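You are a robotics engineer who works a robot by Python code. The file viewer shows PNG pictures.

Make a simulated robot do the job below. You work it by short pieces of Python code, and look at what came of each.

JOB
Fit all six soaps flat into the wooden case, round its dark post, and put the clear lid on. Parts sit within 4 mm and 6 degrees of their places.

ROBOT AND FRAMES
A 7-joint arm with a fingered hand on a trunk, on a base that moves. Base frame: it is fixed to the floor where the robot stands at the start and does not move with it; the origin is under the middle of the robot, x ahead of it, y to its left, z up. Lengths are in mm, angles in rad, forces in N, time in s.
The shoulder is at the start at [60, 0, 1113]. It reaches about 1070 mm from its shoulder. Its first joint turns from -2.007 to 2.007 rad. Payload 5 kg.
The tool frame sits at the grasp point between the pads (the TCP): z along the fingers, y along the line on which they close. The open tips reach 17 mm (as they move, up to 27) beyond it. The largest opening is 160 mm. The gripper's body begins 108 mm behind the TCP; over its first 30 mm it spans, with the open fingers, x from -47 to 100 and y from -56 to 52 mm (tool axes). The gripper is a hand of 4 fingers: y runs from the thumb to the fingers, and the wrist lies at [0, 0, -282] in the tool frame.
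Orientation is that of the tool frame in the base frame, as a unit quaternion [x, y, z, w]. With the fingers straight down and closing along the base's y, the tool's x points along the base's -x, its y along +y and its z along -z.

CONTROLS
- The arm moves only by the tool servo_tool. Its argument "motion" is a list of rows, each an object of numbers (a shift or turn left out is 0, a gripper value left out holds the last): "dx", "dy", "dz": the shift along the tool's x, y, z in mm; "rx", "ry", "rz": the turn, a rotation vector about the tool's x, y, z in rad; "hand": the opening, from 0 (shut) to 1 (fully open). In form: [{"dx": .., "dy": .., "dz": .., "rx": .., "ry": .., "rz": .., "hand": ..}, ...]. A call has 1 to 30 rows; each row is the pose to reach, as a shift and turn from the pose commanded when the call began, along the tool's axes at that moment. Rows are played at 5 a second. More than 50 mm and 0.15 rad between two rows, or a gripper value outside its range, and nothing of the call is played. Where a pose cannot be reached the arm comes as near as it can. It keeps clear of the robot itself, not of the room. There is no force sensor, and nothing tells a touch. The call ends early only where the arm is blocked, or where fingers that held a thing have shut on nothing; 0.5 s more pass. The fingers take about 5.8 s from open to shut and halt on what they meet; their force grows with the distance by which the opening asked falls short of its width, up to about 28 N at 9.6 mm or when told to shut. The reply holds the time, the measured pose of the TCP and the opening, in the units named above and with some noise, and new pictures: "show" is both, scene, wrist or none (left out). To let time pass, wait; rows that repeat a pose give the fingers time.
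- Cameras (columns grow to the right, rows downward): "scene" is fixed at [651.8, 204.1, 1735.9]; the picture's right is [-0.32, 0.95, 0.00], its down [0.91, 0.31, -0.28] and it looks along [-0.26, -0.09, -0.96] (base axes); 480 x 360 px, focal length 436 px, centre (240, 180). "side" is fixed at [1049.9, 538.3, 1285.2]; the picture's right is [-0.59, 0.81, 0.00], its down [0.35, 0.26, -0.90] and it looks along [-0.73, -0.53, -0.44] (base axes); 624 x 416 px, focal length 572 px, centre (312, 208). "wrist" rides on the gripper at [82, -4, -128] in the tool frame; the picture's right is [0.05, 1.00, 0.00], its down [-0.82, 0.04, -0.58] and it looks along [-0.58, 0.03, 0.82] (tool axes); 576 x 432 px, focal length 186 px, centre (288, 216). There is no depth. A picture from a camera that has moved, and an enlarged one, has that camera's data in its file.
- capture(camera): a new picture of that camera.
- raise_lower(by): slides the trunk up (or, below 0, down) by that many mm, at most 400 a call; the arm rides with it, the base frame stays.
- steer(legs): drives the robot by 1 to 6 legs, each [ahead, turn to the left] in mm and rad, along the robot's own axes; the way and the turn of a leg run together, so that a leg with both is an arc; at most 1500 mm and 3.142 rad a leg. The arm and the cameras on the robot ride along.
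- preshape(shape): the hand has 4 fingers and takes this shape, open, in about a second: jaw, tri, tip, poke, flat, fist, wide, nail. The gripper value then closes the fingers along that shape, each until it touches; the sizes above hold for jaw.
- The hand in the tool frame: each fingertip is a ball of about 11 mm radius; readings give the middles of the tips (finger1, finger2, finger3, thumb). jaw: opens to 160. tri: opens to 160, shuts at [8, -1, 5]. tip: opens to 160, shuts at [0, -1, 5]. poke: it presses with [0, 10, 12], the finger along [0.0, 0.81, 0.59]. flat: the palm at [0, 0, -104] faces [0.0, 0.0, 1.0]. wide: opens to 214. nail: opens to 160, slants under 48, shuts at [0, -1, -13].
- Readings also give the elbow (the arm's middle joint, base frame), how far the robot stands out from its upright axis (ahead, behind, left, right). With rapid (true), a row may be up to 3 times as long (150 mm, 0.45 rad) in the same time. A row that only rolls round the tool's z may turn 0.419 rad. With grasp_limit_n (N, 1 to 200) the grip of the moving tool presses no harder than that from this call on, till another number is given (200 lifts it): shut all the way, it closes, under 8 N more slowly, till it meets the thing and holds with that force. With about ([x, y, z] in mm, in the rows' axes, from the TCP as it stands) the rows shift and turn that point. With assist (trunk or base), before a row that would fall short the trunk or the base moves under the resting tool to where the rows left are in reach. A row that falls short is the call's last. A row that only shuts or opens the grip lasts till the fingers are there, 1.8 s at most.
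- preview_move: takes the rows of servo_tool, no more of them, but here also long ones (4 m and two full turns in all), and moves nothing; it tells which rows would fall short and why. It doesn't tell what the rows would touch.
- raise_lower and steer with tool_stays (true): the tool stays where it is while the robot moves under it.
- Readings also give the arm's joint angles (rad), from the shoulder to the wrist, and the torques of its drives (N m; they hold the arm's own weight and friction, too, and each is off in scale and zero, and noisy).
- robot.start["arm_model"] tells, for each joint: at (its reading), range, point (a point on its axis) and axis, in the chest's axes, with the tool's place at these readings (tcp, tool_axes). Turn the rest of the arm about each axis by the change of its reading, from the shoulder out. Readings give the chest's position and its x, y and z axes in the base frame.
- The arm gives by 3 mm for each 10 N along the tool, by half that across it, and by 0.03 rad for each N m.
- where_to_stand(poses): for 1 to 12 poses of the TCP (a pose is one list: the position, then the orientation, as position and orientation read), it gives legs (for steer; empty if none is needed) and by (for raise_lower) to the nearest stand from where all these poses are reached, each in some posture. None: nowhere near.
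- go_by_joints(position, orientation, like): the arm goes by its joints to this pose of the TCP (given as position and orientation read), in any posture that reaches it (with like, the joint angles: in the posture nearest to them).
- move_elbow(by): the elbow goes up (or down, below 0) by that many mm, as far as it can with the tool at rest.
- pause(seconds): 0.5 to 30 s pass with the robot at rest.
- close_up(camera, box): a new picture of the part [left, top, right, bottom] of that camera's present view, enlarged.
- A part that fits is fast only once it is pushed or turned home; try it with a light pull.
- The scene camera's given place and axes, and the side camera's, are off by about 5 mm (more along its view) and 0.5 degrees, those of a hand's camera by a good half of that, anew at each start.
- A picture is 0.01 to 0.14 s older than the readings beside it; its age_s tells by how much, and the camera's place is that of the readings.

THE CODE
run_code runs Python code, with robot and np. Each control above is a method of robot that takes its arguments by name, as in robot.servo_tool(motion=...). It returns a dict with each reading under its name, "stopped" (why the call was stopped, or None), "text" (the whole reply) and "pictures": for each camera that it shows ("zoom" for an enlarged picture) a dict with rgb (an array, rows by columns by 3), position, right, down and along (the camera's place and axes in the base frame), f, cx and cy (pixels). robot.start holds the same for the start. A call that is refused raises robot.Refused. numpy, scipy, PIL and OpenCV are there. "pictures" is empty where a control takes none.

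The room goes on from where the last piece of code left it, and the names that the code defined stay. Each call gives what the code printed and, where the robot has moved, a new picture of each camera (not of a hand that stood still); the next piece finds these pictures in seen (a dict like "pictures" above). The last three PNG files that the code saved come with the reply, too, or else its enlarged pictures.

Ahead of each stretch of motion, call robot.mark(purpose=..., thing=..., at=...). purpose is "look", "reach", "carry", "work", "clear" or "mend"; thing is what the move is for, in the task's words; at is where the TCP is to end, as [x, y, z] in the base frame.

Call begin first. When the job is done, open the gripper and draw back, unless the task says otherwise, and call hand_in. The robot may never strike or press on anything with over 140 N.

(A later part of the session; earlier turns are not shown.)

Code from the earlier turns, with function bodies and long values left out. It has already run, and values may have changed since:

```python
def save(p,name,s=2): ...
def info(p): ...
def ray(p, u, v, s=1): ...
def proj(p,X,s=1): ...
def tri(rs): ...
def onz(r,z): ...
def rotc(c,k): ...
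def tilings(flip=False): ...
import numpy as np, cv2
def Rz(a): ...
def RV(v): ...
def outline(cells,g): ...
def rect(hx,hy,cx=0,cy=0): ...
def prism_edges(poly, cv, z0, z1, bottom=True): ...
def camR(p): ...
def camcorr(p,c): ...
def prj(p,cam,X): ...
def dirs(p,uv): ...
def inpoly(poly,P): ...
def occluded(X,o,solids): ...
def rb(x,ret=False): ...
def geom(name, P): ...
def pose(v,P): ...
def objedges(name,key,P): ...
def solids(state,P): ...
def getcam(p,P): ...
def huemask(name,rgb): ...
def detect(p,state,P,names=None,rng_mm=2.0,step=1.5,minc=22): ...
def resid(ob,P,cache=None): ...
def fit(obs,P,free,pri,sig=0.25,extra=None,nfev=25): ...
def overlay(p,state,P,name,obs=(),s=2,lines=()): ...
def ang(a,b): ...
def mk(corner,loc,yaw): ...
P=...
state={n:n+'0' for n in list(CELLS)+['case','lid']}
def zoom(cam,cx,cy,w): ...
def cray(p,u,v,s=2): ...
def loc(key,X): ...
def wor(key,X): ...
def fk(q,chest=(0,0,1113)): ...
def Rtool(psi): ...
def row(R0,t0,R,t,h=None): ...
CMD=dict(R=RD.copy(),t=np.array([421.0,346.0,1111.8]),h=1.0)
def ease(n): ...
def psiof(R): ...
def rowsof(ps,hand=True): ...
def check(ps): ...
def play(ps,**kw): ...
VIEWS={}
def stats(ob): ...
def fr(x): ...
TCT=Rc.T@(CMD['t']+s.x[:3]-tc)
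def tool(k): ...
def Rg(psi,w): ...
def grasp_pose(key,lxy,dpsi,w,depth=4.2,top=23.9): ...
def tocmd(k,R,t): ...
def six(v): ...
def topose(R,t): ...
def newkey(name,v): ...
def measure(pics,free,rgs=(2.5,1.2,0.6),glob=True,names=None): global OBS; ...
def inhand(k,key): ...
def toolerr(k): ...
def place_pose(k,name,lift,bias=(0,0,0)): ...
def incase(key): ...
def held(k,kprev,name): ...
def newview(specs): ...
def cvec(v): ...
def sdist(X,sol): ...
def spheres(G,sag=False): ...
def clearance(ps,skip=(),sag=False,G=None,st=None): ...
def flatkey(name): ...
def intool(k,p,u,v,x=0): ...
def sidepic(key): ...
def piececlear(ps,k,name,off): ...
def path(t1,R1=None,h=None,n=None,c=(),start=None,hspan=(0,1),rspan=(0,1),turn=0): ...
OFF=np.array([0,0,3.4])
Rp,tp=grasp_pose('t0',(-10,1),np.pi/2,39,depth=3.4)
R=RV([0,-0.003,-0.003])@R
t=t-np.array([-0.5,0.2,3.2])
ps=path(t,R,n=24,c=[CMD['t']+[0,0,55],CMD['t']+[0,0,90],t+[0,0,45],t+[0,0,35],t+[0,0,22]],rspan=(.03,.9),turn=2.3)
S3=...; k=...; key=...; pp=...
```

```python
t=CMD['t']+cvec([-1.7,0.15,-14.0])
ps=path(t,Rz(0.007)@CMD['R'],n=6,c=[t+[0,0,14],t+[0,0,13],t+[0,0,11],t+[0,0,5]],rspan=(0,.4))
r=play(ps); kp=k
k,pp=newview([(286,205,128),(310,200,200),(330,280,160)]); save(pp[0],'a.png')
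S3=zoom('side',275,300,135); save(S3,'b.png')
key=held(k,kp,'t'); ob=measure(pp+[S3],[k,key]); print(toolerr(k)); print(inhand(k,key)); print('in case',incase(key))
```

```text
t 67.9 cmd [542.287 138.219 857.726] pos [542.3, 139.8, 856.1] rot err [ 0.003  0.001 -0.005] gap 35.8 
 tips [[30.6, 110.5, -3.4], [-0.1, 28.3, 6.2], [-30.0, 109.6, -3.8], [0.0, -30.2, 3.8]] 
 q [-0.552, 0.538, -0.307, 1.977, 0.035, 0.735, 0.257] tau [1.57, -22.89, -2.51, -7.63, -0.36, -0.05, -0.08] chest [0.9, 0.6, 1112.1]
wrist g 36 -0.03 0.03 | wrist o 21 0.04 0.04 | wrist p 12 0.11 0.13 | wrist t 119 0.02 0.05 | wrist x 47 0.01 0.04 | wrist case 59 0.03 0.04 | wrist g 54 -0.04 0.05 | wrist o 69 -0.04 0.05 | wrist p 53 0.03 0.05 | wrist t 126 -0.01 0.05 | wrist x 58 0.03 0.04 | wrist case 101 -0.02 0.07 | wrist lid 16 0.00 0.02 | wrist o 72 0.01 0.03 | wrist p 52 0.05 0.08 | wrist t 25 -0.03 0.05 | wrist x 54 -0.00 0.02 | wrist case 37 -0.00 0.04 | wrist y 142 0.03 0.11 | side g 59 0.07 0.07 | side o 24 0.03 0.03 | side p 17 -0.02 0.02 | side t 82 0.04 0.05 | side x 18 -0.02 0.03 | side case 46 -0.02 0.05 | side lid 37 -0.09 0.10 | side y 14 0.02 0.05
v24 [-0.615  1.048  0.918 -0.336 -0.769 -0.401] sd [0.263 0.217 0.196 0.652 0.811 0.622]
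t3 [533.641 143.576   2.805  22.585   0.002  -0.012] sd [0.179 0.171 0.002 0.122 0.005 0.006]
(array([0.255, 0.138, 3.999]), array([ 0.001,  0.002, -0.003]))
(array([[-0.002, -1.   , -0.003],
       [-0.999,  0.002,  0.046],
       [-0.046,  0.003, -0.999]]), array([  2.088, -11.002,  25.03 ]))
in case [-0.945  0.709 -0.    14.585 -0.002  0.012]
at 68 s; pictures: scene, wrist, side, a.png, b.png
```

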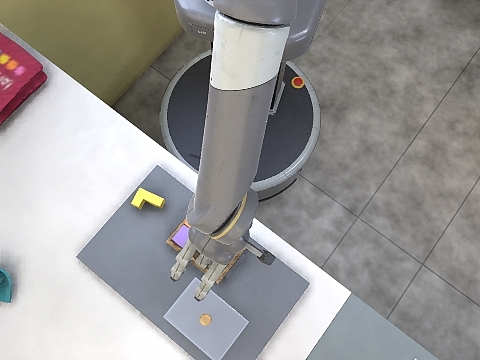

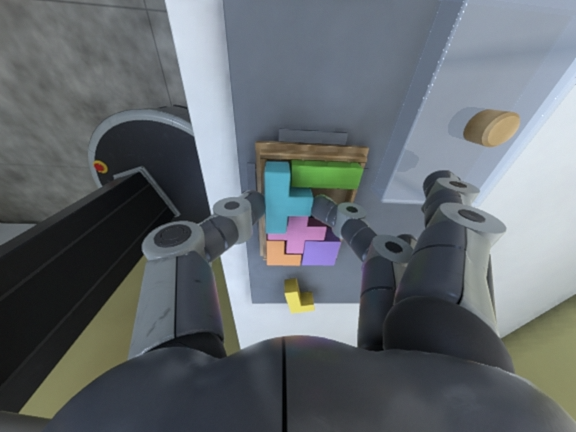

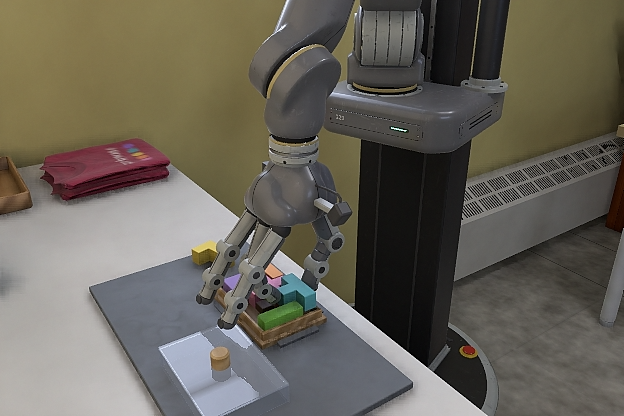

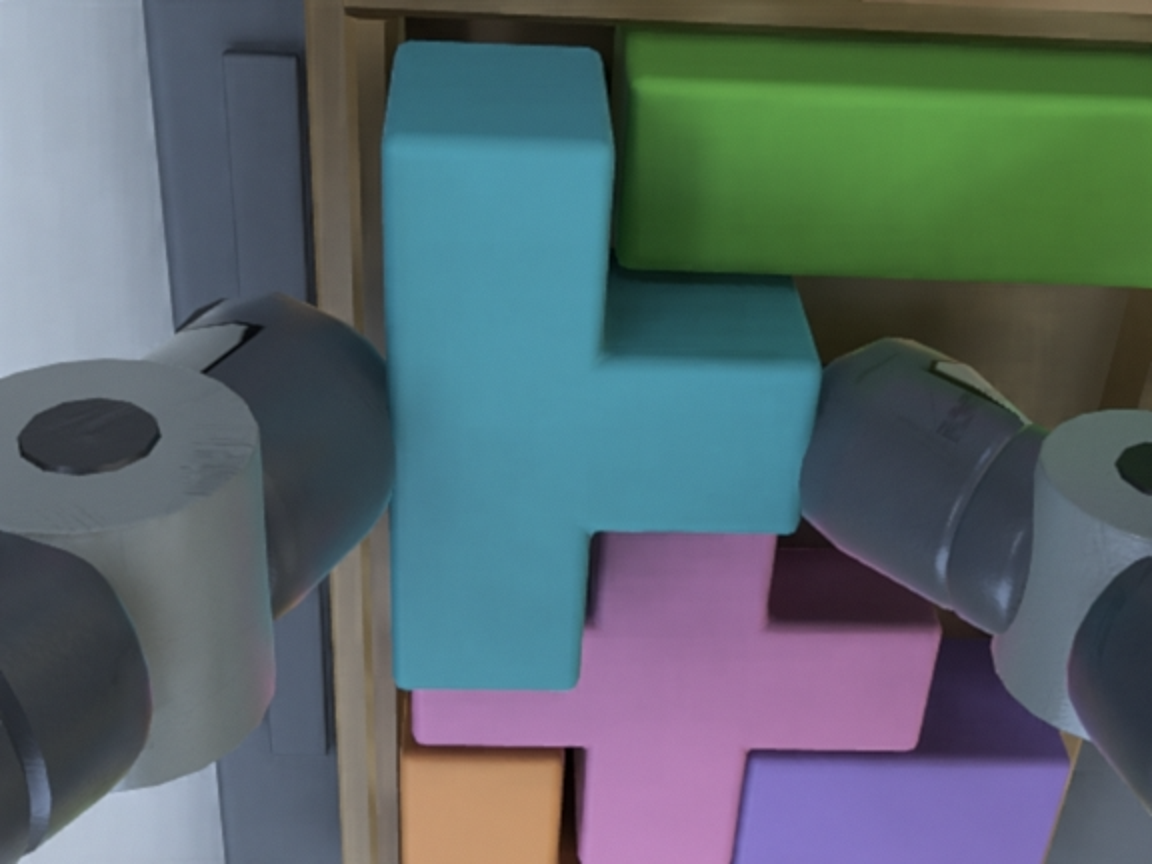

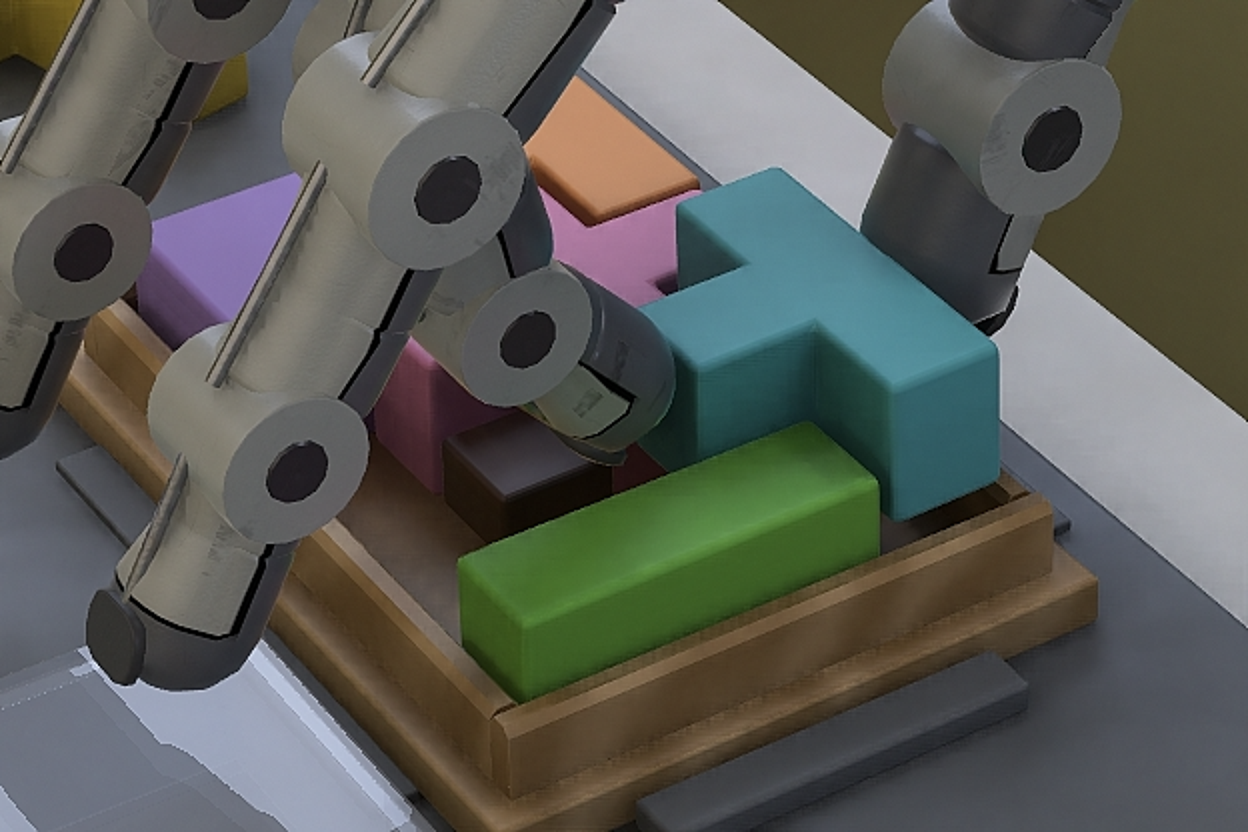

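```python
t=CMD['t']+cvec([0.45,-0.55,-11.2]); e=cvec([0.3,0,0])
ps=path(t,n=6,c=[t+e+[0,0,11],t+e+[0,0,10.5],t+e+[0,0,9],t+[0,0,4]])
r=play(ps); kp=k
k,pp=newview([(286,205,128),(310,200,200),(330,280,160)]); save(pp[0],'a.png')
S3=zoom('side',275,300,135); save(S3,'b.png')
ck=newkey('case',P[state['case']]); fk_=[flatkey(n) for n in 'gopx']
key=held(k,kp,'t'); ob=measure(pp+[S3],[k,key,ck]+fk_,glob=False); print(toolerr(k)); print(inhand(k,key))
for n in 'gopxt': print(n,incase(state[n]))
```

```text
t 69.6 cmd [542.53  137.551 846.526] pos [543.3, 138.9, 846.5] rot err [ 0.003  0.001 -0.005] gap 35.8 
 tips [[30.6, 110.5, -3.4], [-0.1, 28.3, 6.2], [-30.0, 109.6, -3.8], [0.0, -30.2, 3.8]] 
 q [-0.541, 0.56, -0.297, 1.976, 0.051, 0.709, 0.255] tau [0.91, -22.76, -2.5, -7.05, -0.09, -0.21, -0.01] chest [0.9, 0.5, 1112.1]
wrist g 31 -0.00 0.01 | wrist o 9 0.27 0.27 | wrist p 12 0.01 0.06 | wrist t 93 0.03 0.05 | wrist x 49 -0.00 0.02 | wrist case 56 0.03 0.04 | wrist g 53 -0.01 0.03 | wrist o 46 -0.10 0.10 | wrist p 37 0.02 0.04 | wrist t 101 0.01 0.03 | wrist x 65 0.02 0.05 | wrist case 103 0.00 0.06 | wrist lid 14 0.02 0.03 | wrist o 71 -0.01 0.02 | wrist p 61 -0.00 0.03 | wrist t 25 0.00 0.03 | wrist x 64 0.02 0.03 | wrist case 42 -0.00 0.04 | wrist y 142 0.02 0.08 | side g 58 0.02 0.04 | side o 19 0.06 0.06 | side p 12 -0.06 0.06 | side t 67 -0.01 0.06 | side x 36 -0.01 0.02 | side case 40 -0.05 0.07 | side lid 38 -0.07 0.13 | side y 8 0.02 0.02
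v25 [-0.604  1.218 -0.072 -1.947 -0.347 -1.17 ] sd [0.29  0.165 0.183 0.745 1.4   1.057]
t4 [534.735 142.779   2.804  11.801   0.004  -0.013] sd [0.193 0.173 0.002 0.169 0.007 0.008]
case8 [552.734 104.381  -0.337] sd [0.093 0.128 0.001]
g12 [579.05  149.051   1.234   8.022  -0.      0.   ] sd [0.132 0.105 0.004 0.087 0.001 0.001]
o13 [506.802  66.851  -0.341   8.01    0.      0.   ] sd [0.118 0.232 0.005 0.09  0.001 0.001]
p8 [545.225  54.08   -0.341   7.997   0.      0.   ] sd [0.111 0.207 0.006 0.099 0.001 0.001]
x6 [540.275  97.751  -1.904   8.007  -0.     -0.   ] sd [0.098 0.136 0.003 0.084 0.001 0.001]
(array([1.199, 0.014, 4.449]), array([ 0.001,  0.002, -0.003]))
(array([[-0.001, -1.   , -0.   ],
       [-0.999,  0.001,  0.047],
       [-0.047,  0.   , -0.999]]), array([  2.034, -11.084,  25.065]))
g [ 0.089  0.854 -0.     0.022 -0.    -0.   ]
o [-0.963 -0.592 -0.005  0.01   0.     0.   ]
p [-0.478  0.041 -0.004 -0.003  0.     0.   ]
x [ 0.43  -0.373  0.004  0.007 -0.     0.   ]
t [ 0.331  0.3   -0.001  3.801 -0.004  0.013]
at 70 s; pictures: scene, wrist, side, a.png, b.png
```

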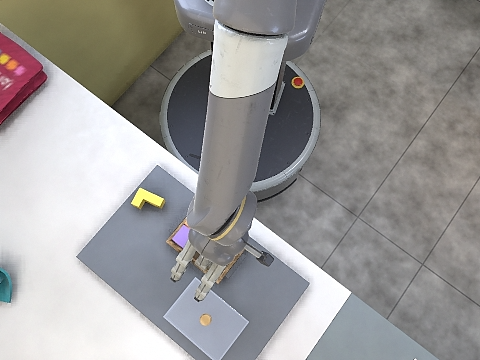

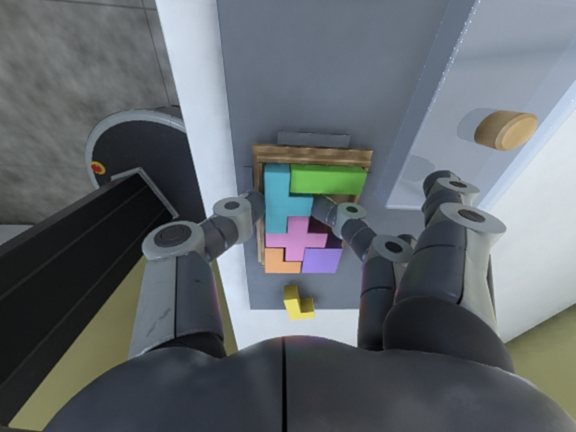

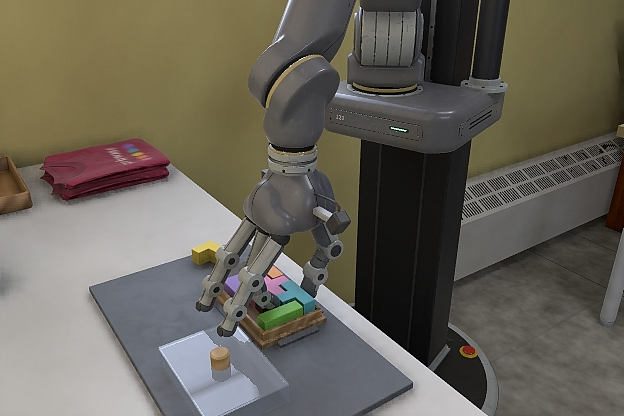

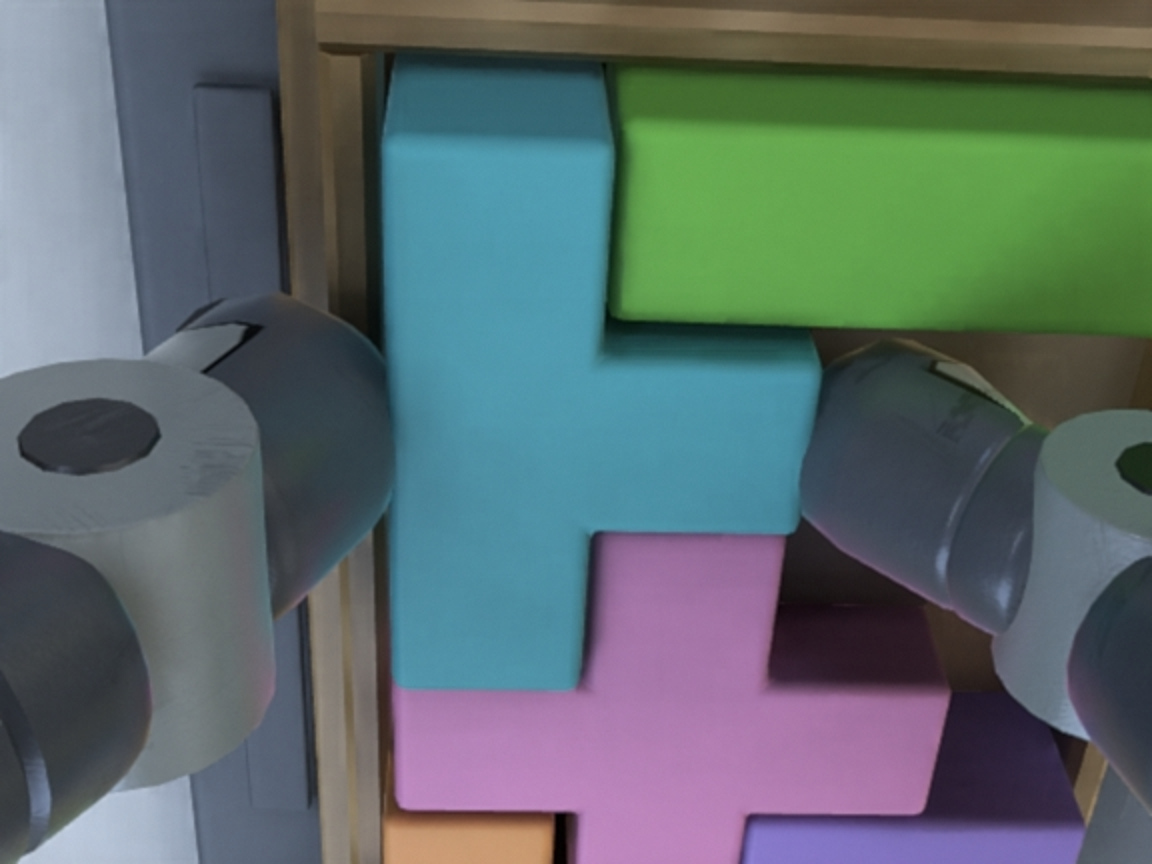

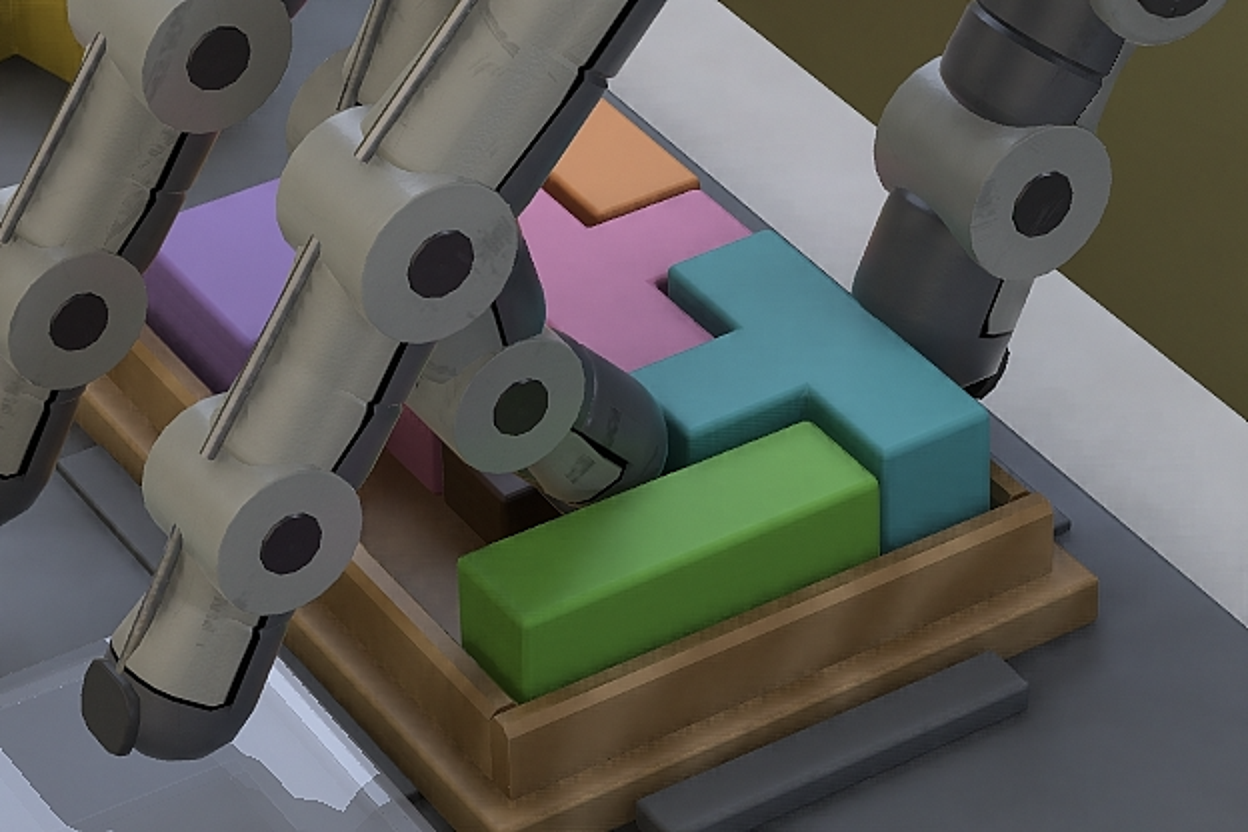

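```python
t=CMD['t']+cvec([-1.3,-0.1,-0.8])
robot.mark(purpose='clear',thing='teal soap',at=[float(x) for x in t])
r=play([(CMD['R'],t,CMD['h']),(CMD['R'],t,44/160)])
OFF=np.array([-0.3,0,3.6])
Rp,tp=grasp_pose(state['y'],(0,22),-np.pi/2,19,depth=3.3)
clearance([(Rp,tp,30/160)],sag=True)
t=tp-OFF+[0,0,28]
ps=path(t,Rp,h=30/160,n=11,c=[CMD['t']+[0,0,45],CMD['t']+[0,0,70],t+[0,0,45]],hspan=(.3,.8),rspan=(.12,.95))
clearance([(a,b+OFF,c) for a,b,c in ps],sag=False)
if check(ps) and r['finger_gap']>41:
    robot.mark(purpose='reach',thing='yellow soap',at=[float(x) for x in tp])
    r=play(ps)
    k,pp=newview([(286,200,128),(340,80,280)]); save(pp[0],'a.png')
    S3=zoom('side',272,300,135); save(S3,'b.png'); B5=zoom('scene',207,245,112); save(B5,'c.png')
    ck=newkey('case',P[state['case']]); fk_=[flatkey(n) for n in 'gopxt']
    ob=measure(pp+[S3,B5],[k,ck]+fk_); print(toolerr(k))
    for n in 'gopxt': print(n,incase(state[n]))
```

```text
t 71.0 cmd [541.27  137.886 845.726] pos [542.9, 138.6, 844.9] rot err [ 0.006  0.    -0.005] gap 42.2 
 tips [[29.9, 124.3, -14.1], [-0.5, 31.7, 7.1], [-30.0, 123.3, -14.7], [0.4, -34.4, 4.1]] 
 q [-0.541, 0.56, -0.297, 1.979, 0.054, 0.703, 0.255] tau [1.02, -23.09, -3.02, -7.13, -0.25, -0.16, -0.05] chest [0.9, 0.5, 1112.1]
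clearance {'y': (1.5, 'fin', 0)}
clearance {'g': (2.9, 'fin', 0), 't': (-0.5, 'fin', 0), 'x': (3.0, 'fin', 0), 'case': (1.5, 'finnail', 0), 'lid': (17.3, 'spare', 0), 'y': (12.3, 'finnail', 10)}
rows 11 max step 38.71025242148201 max turn 0.03260312029863521
every row is in reach
t 73.6 cmd [501.113 -40.752 864.262] pos [501.9, -42.5, 862.7] rot err [-0.002  0.006 -0.001] gap 30.6 
 tips [[30.4, 125.2, -15.0], [-0.8, 26.5, 6.4], [-30.0, 124.4, -15.5], [-0.8, -28.2, 4.4]] 
 q [-0.161, 0.408, -0.283, 2.178, 0.052, 0.62, -0.319] tau [0.27, -19.91, -2.38, -6.99, -0.2, -0.18, -0.06] chest [1.1, 0.4, 1112.1]
wrist y 129 0.03 0.04 | wrist o 39 0.03 0.03 | wrist p 34 -0.03 0.05 | wrist case 48 -0.03 0.05 | wrist y 94 0.02 0.05 | side g 59 0.02 0.03 | side o 48 0.01 0.01 | side p 52 -0.00 0.02 | side t 74 -0.01 0.02 | side x 78 -0.00 0.02 | side case 69 -0.03 0.05 | side lid 56 0.08 0.08 | side y 42 -0.01 0.03 | scene g 65 -0.02 0.03 | scene o 63 -0.02 0.05 | scene p 86 0.01 0.03 | scene t 92 0.01 0.03 | scene x 82 0.01 0.04 | scene case 295 0.02 0.04 | scene lid 30 -0.03 0.03 | scene y 18 0.01 0.02
v26 [-0.984 -0.021  0.357 -0.    -0.037 -0.953] sd [0.298 0.258 0.222 1.046 0.967 0.86 ]
case9 [552.767 104.361  -0.336] sd [0.133 0.133 0.001]
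g13 [579.093 148.987   1.234   8.021   0.      0.   ] sd [0.157 0.143 0.004 0.08  0.001 0.001]
o14 [506.909  66.865  -0.336   8.011   0.      0.   ] sd [0.156 0.172 0.005 0.077 0.001 0.001]
p9 [545.42   54.108  -0.339   7.979  -0.     -0.   ] sd [0.153 0.163 0.004 0.076 0.001 0.001]
x7 [540.381  97.807  -1.901   7.996   0.      0.   ] sd [0.148 0.148 0.003 0.077 0.001 0.001]
t5 [534.144 142.212   2.815   7.981   0.      0.   ] sd [0.148 0.15  0.004 0.08  0.001 0.001]
(array([ 0.623, -2.041,  3.647]), array([-0.004,  0.004, -0.002]))
g [ 0.121  0.814 -0.001  0.021 -0.     0.   ]
o [-0.911 -0.531 -0.     0.011  0.     0.   ]
p [-0.349  0.138 -0.002 -0.021 -0.    -0.   ]
x [ 0.472 -0.275  0.006 -0.004  0.    -0.   ]
t [-0.072 -0.417  0.01  -0.019 -0.    -0.   ]
at 74 s; pictures: scene, wrist, side, a.png, b.png, c.png
```

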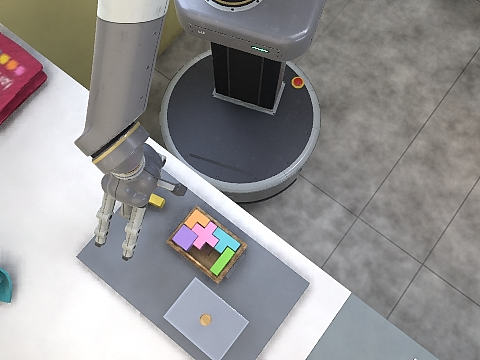

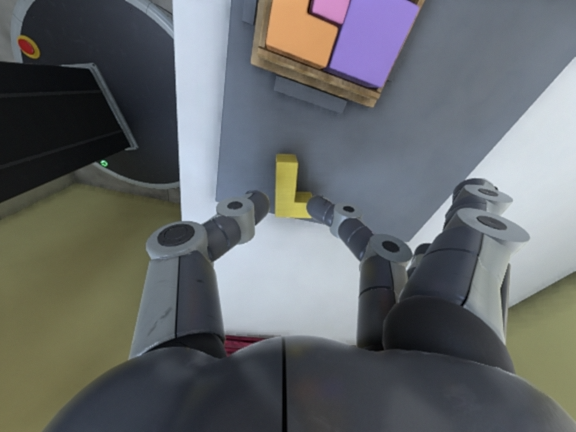

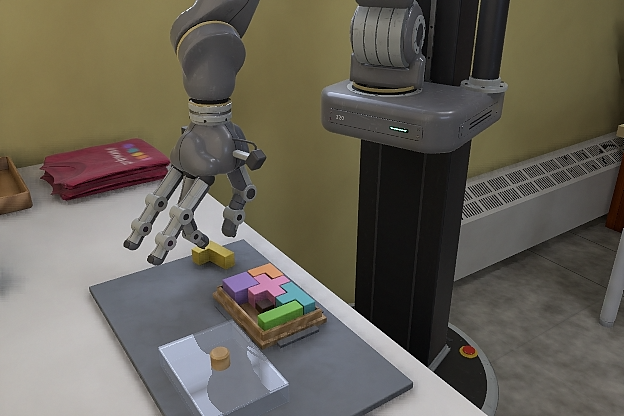

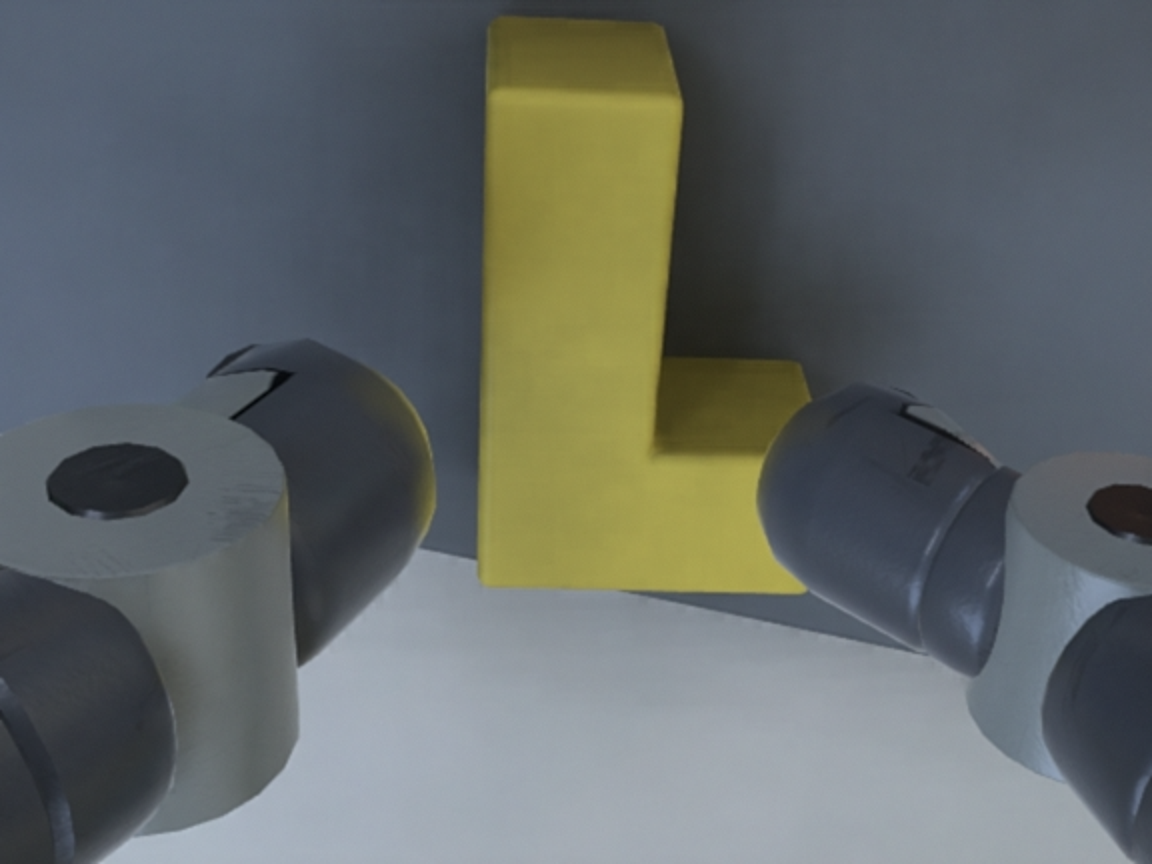

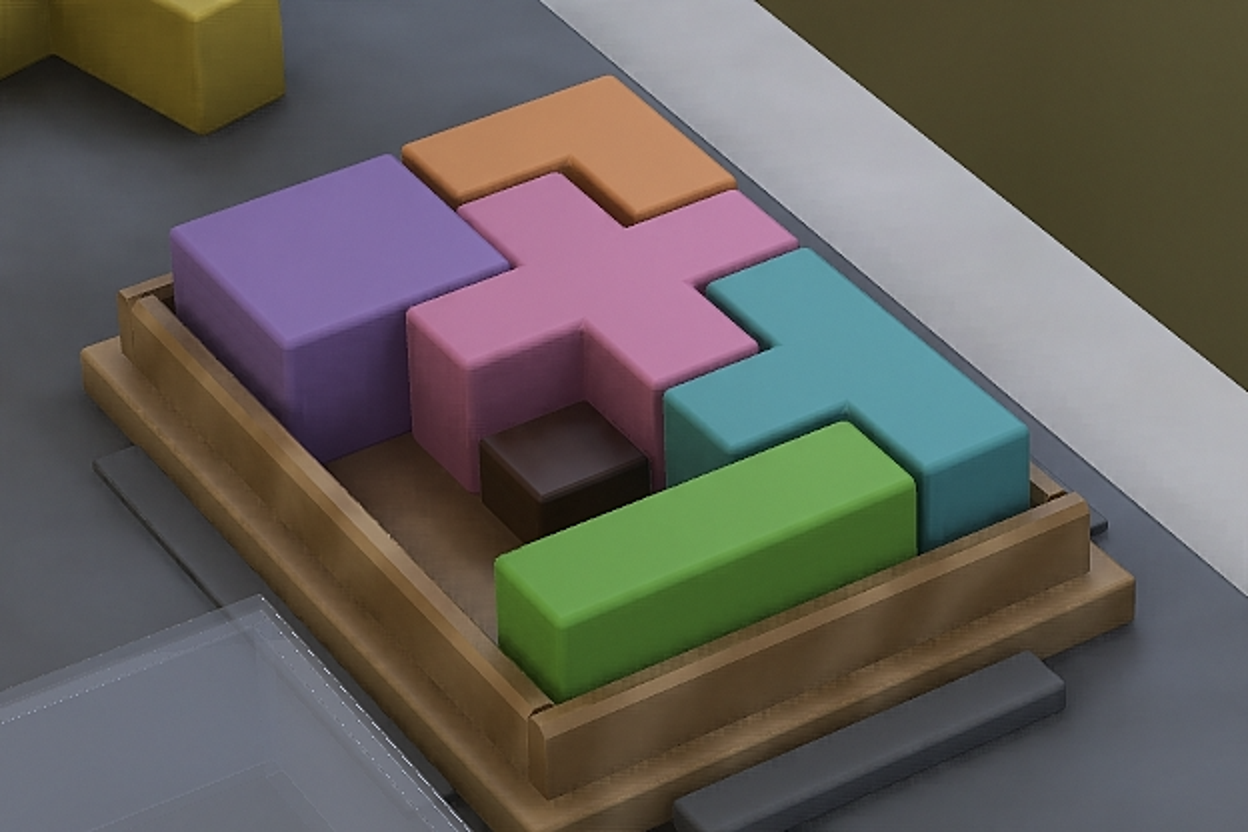

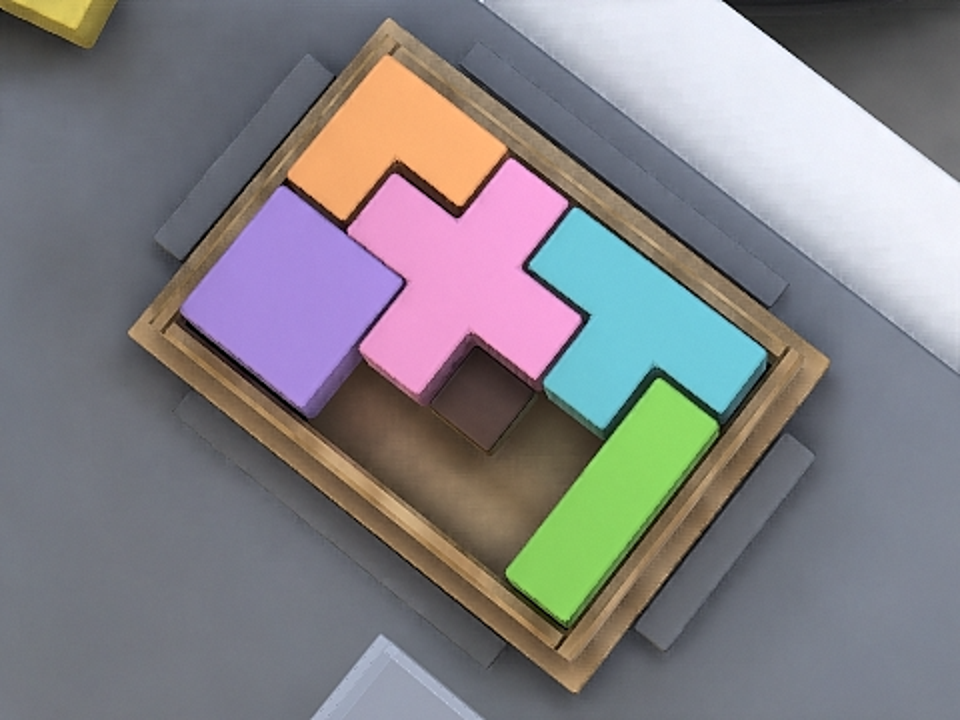

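```python
Rp,tp=grasp_pose(state['y'],(0,21.6),-np.pi/2,19,depth=3.1)
t=tp-np.array([0.4,-1.7,3.7])
ps=path(t,Rp,n=6,c=[t+[0,0,22],t+[0,0,12]])
r=play(ps+[(Rp,t,0.0)],grasp_limit_n=8)
k,pp=newview([(286,205,112),(330,90,240)]); save(pp[0],'a.png')
S3=zoom('side',215,255,105); save(S3,'b.png')
key=newkey('y',six(P[state['y']])); ob=measure(pp+[S3],[k,key]); print(toolerr(k)); print(inhand(k,key))
```

```text
t 76.5 cmd [500.487 -39.46  836.727] pos [499.7, -38.4, 836.7] rot err [-0.003  0.004 -0.004] gap 16.0 
 tips [[30.1, 111.6, -5.3], [0.0, 17.6, 6.4], [-29.8, 111.8, -4.9], [-0.2, -21.6, 4.1]] 
 q [-0.141, 0.466, -0.253, 2.185, 0.101, 0.545, -0.319] tau [1.26, -19.73, -2.04, -6.24, -0.24, -0.13, -0.1] chest [0.9, 0.5, 1112.1]
wrist y 107 0.01 0.03 | wrist o 35 0.02 0.02 | wrist p 30 0.00 0.01 | wrist x 4 0.00 0.06 | wrist case 90 0.01 0.04 | wrist y 25 0.06 0.06 | side o 20 -0.02 0.02 | side p 50 0.00 0.02 | side x 22 -0.01 0.01 | side y 96 0.01 0.03
v27 [ 1.205 -0.436  0.095  0.247  0.588  0.31 ] sd [0.277 0.24  0.215 1.056 1.059 0.968]
y2 [497.804 -62.187  -0.117   0.171   0.015  -0.007] sd [0.232 0.202 0.003 0.149 0.004 0.006]
(array([ 0.687, -0.583,  3.899]), array([-0.004,  0.004, -0.001]))
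(array([[-0.002,  1.   , -0.019],
       [ 0.999,  0.003,  0.039],
       [ 0.039, -0.019, -0.999]]), array([-22.269,  -2.032,  26.772]))
at 76 s; pictures: scene, wrist, side, a.png, b.png
```

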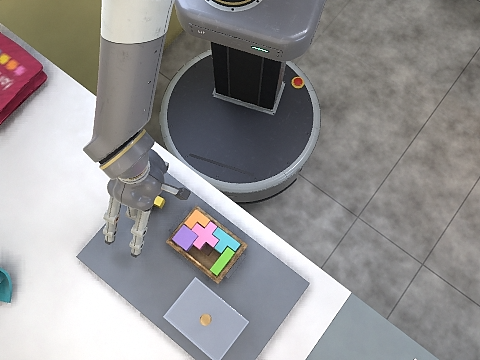

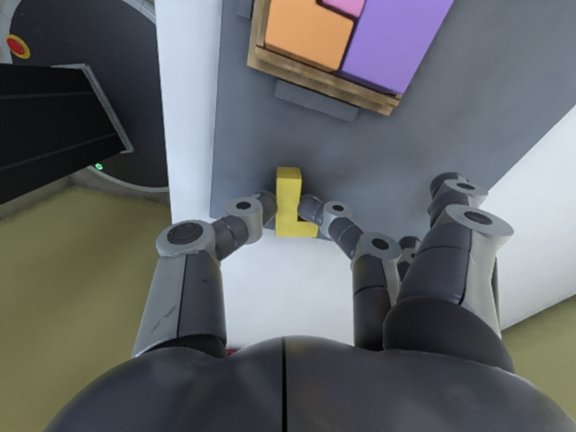

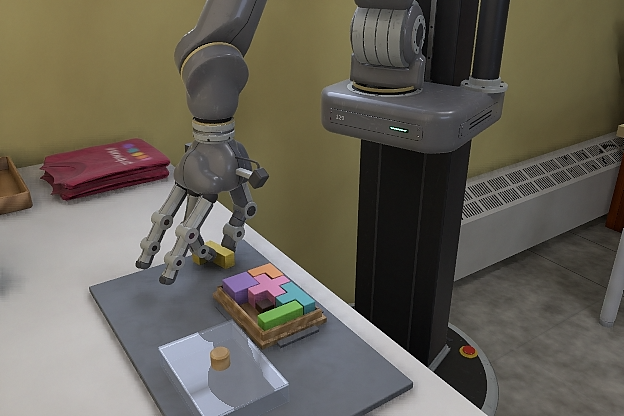

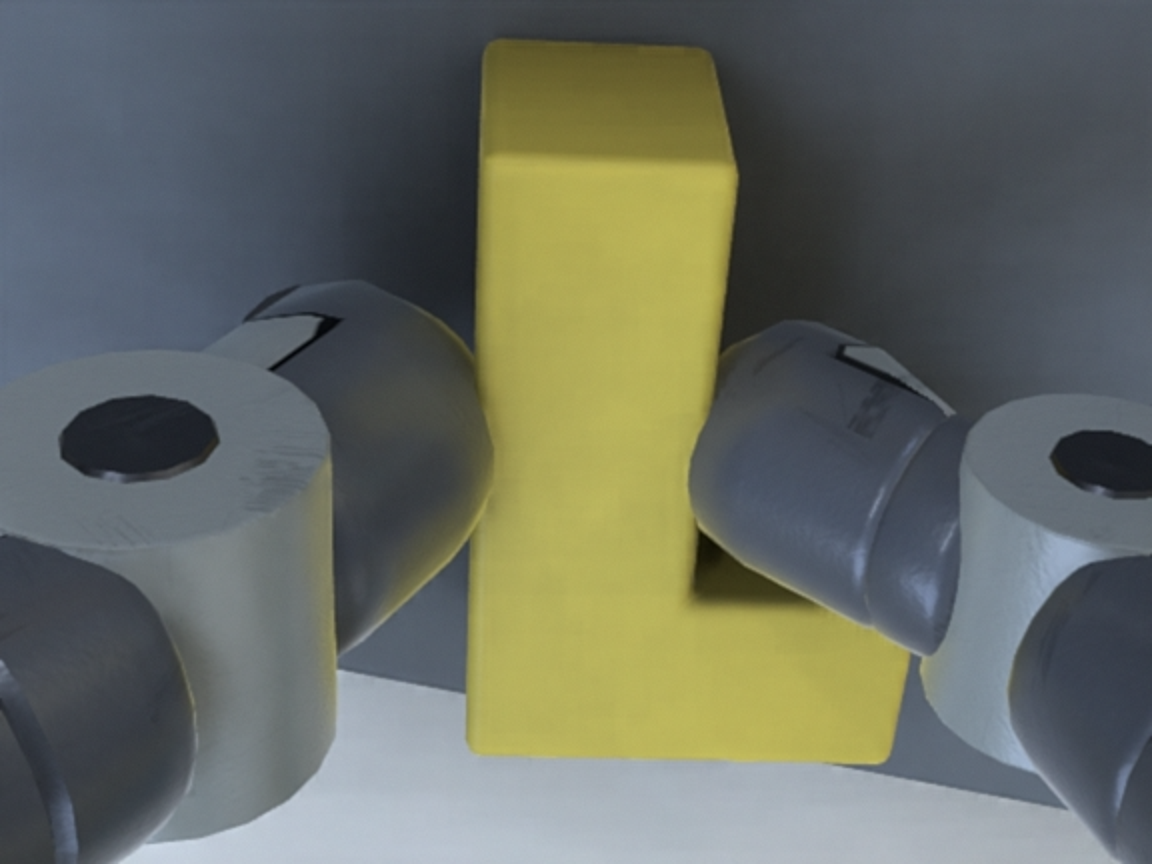

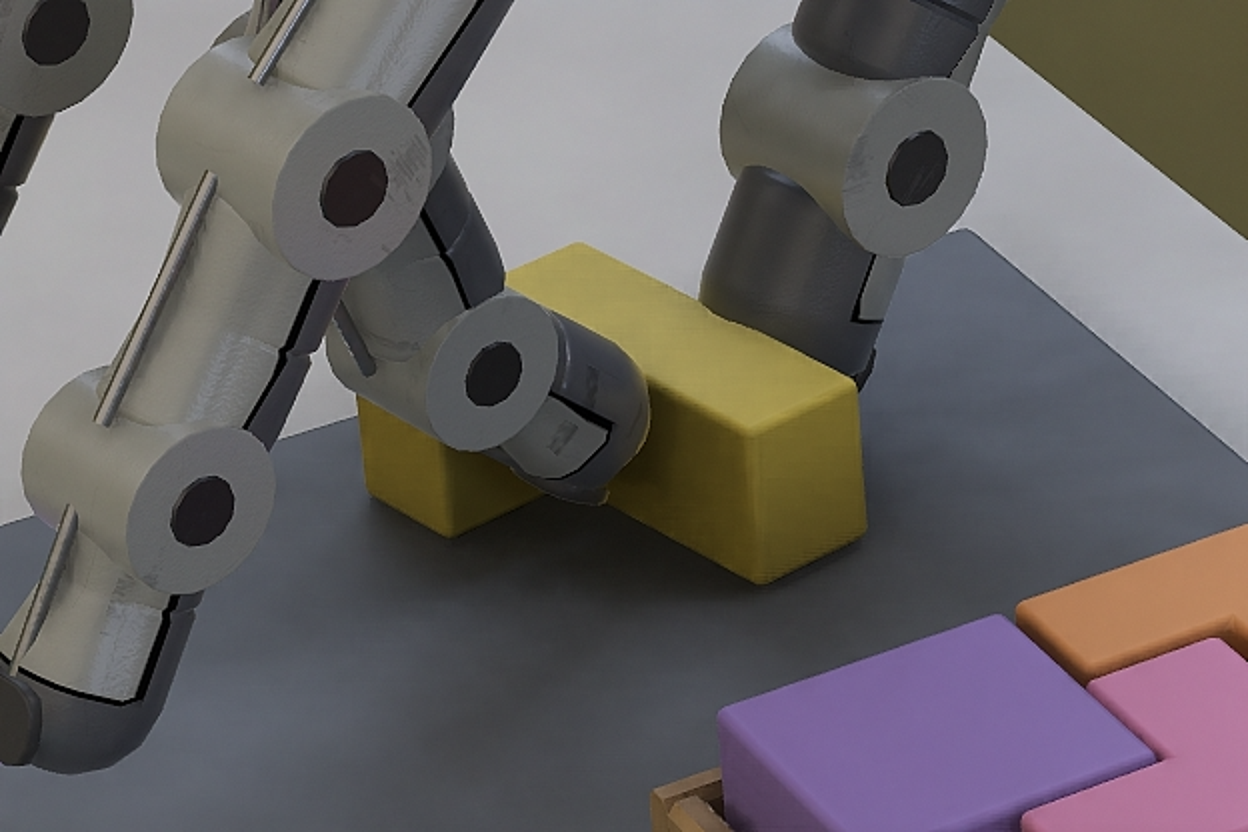

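```python
R,t=place_pose(k,'y',29,(0.8,0.5,0))
R=RV([0,0.002,-0.002])@R; t=t-np.array([-0.3,0.0,3.8])
ps=path(t,R,n=30,c=[CMD['t']+[0,0,55],CMD['t']+[0,0,95],t+[0,0,45],t+[0,0,35],t+[0,0,25]],rspan=(.03,.91),turn=2.9)
clearance([(a,b+OFF,c) for a,b,c in ps],skip=['y'],sag=True,G=16); piececlear(ps,k,'y',OFF)
robot.mark(purpose='carry',thing='yellow soap',at=[float(t[0]),float(t[1]),float(t[2]-19)])
if check(ps):
    r=play(ps); kp=k
    k,pp=newview([(296,205,128),(315,200,200),(300,140,200)]); save(pp[0],'a.png')
    S3=zoom('side',268,300,135); save(S3,'b.png')
    key=held(k,kp,'y'); ob=measure(pp+[S3],[k,key]); print(toolerr(k)); print(inhand(k,key)); print('in case',incase(key))
```

```text
clearance {'t': (14.0, 'finnail', 29), 'x': (10.7, 'finnail', 29)}
piece clearance [43.7, 43.6, 43.7, 44.4, 46.0, 48.8, 52.3, 55.9, 53.7, 50.2, 45.0, 42.0, 43.4, 44.4, 44.2, 43.4, 41.9, 39.9, 37.4, 34.2, 30.8, 27.0, 22.8, 18.7, 15.0, 11.6, 8.9, 6.8, 5.5, 5.1]
rows 30 max step 15.207753528025671 max turn 0.14741022965229097
every row is in reach
t 82.8 cmd [583.718 101.8   873.318] pos [583.6, 101.8, 870.9] rot err [-0.001 -0.001 -0.002] gap 16.0 
 tips [[29.7, 94.0, 3.8], [0.0, 17.6, 6.4], [-30.4, 93.6, 4.4], [-0.2, -21.6, 4.1]] 
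 q [0.129, 0.611, 0.386, 1.815, -0.503, 0.925, -2.669] tau [0.64, -24.08, 2.52, -7.49, -0.19, 0.11, 0.06] chest [0.9, 0.5, 1112.2]
wrist g 4 -0.02 0.02 | wrist o 5 -0.01 0.01 | wrist p 30 -0.00 0.02 | wrist t 13 -0.03 0.03 | wrist x 40 -0.00 0.02 | wrist case 32 -0.01 0.02 | wrist y 98 0.02 0.04 | wrist g 4 -0.01 0.01 | wrist o 45 0.00 0.02 | wrist p 71 0.03 0.07 | wrist t 16 -0.03 0.03 | wrist x 57 0.02 0.03 | wrist case 52 0.01 0.09 | wrist lid 3 0.14 0.14 | wrist y 98 0.02 0.06 | wrist o 55 0.00 0.02 | wrist p 95 0.02 0.06 | wrist t 17 -0.05 0.05 | wrist x 56 0.02 0.03 | wrist case 89 -0.02 0.04 | wrist y 58 0.01 0.03 | side g 59 0.01 0.02 | side o 20 0.01 0.03 | side p 11 0.05 0.05 | side t 61 0.01 0.03 | side x 32 -0.00 0.02 | side case 34 -0.00 0.05 | side lid 64 -0.01 0.09 | side y 112 0.03 0.05
v28 [ 0.658  0.137 -0.288  0.032  0.679  0.832] sd [0.229 0.227 0.175 0.997 0.93  0.781]
y3 [592.524 121.945   2.803  36.454   0.008  -0.001] sd [0.153 0.152 0.002 0.106 0.005 0.004]
(array([ 0.516, -0.847,  3.202]), array([-0.001, -0.001, -0.001]))
(array([[-0.001,  1.   , -0.025],
       [ 0.999,  0.002,  0.037],
       [ 0.037, -0.025, -0.999]]), array([-22.088,  -1.91 ,  26.856]))
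in case [ 1.781 -0.284 -0.002 28.454 -0.008  0.001]
at 83 s; pictures: scene, wrist, side, a.png, b.png
```

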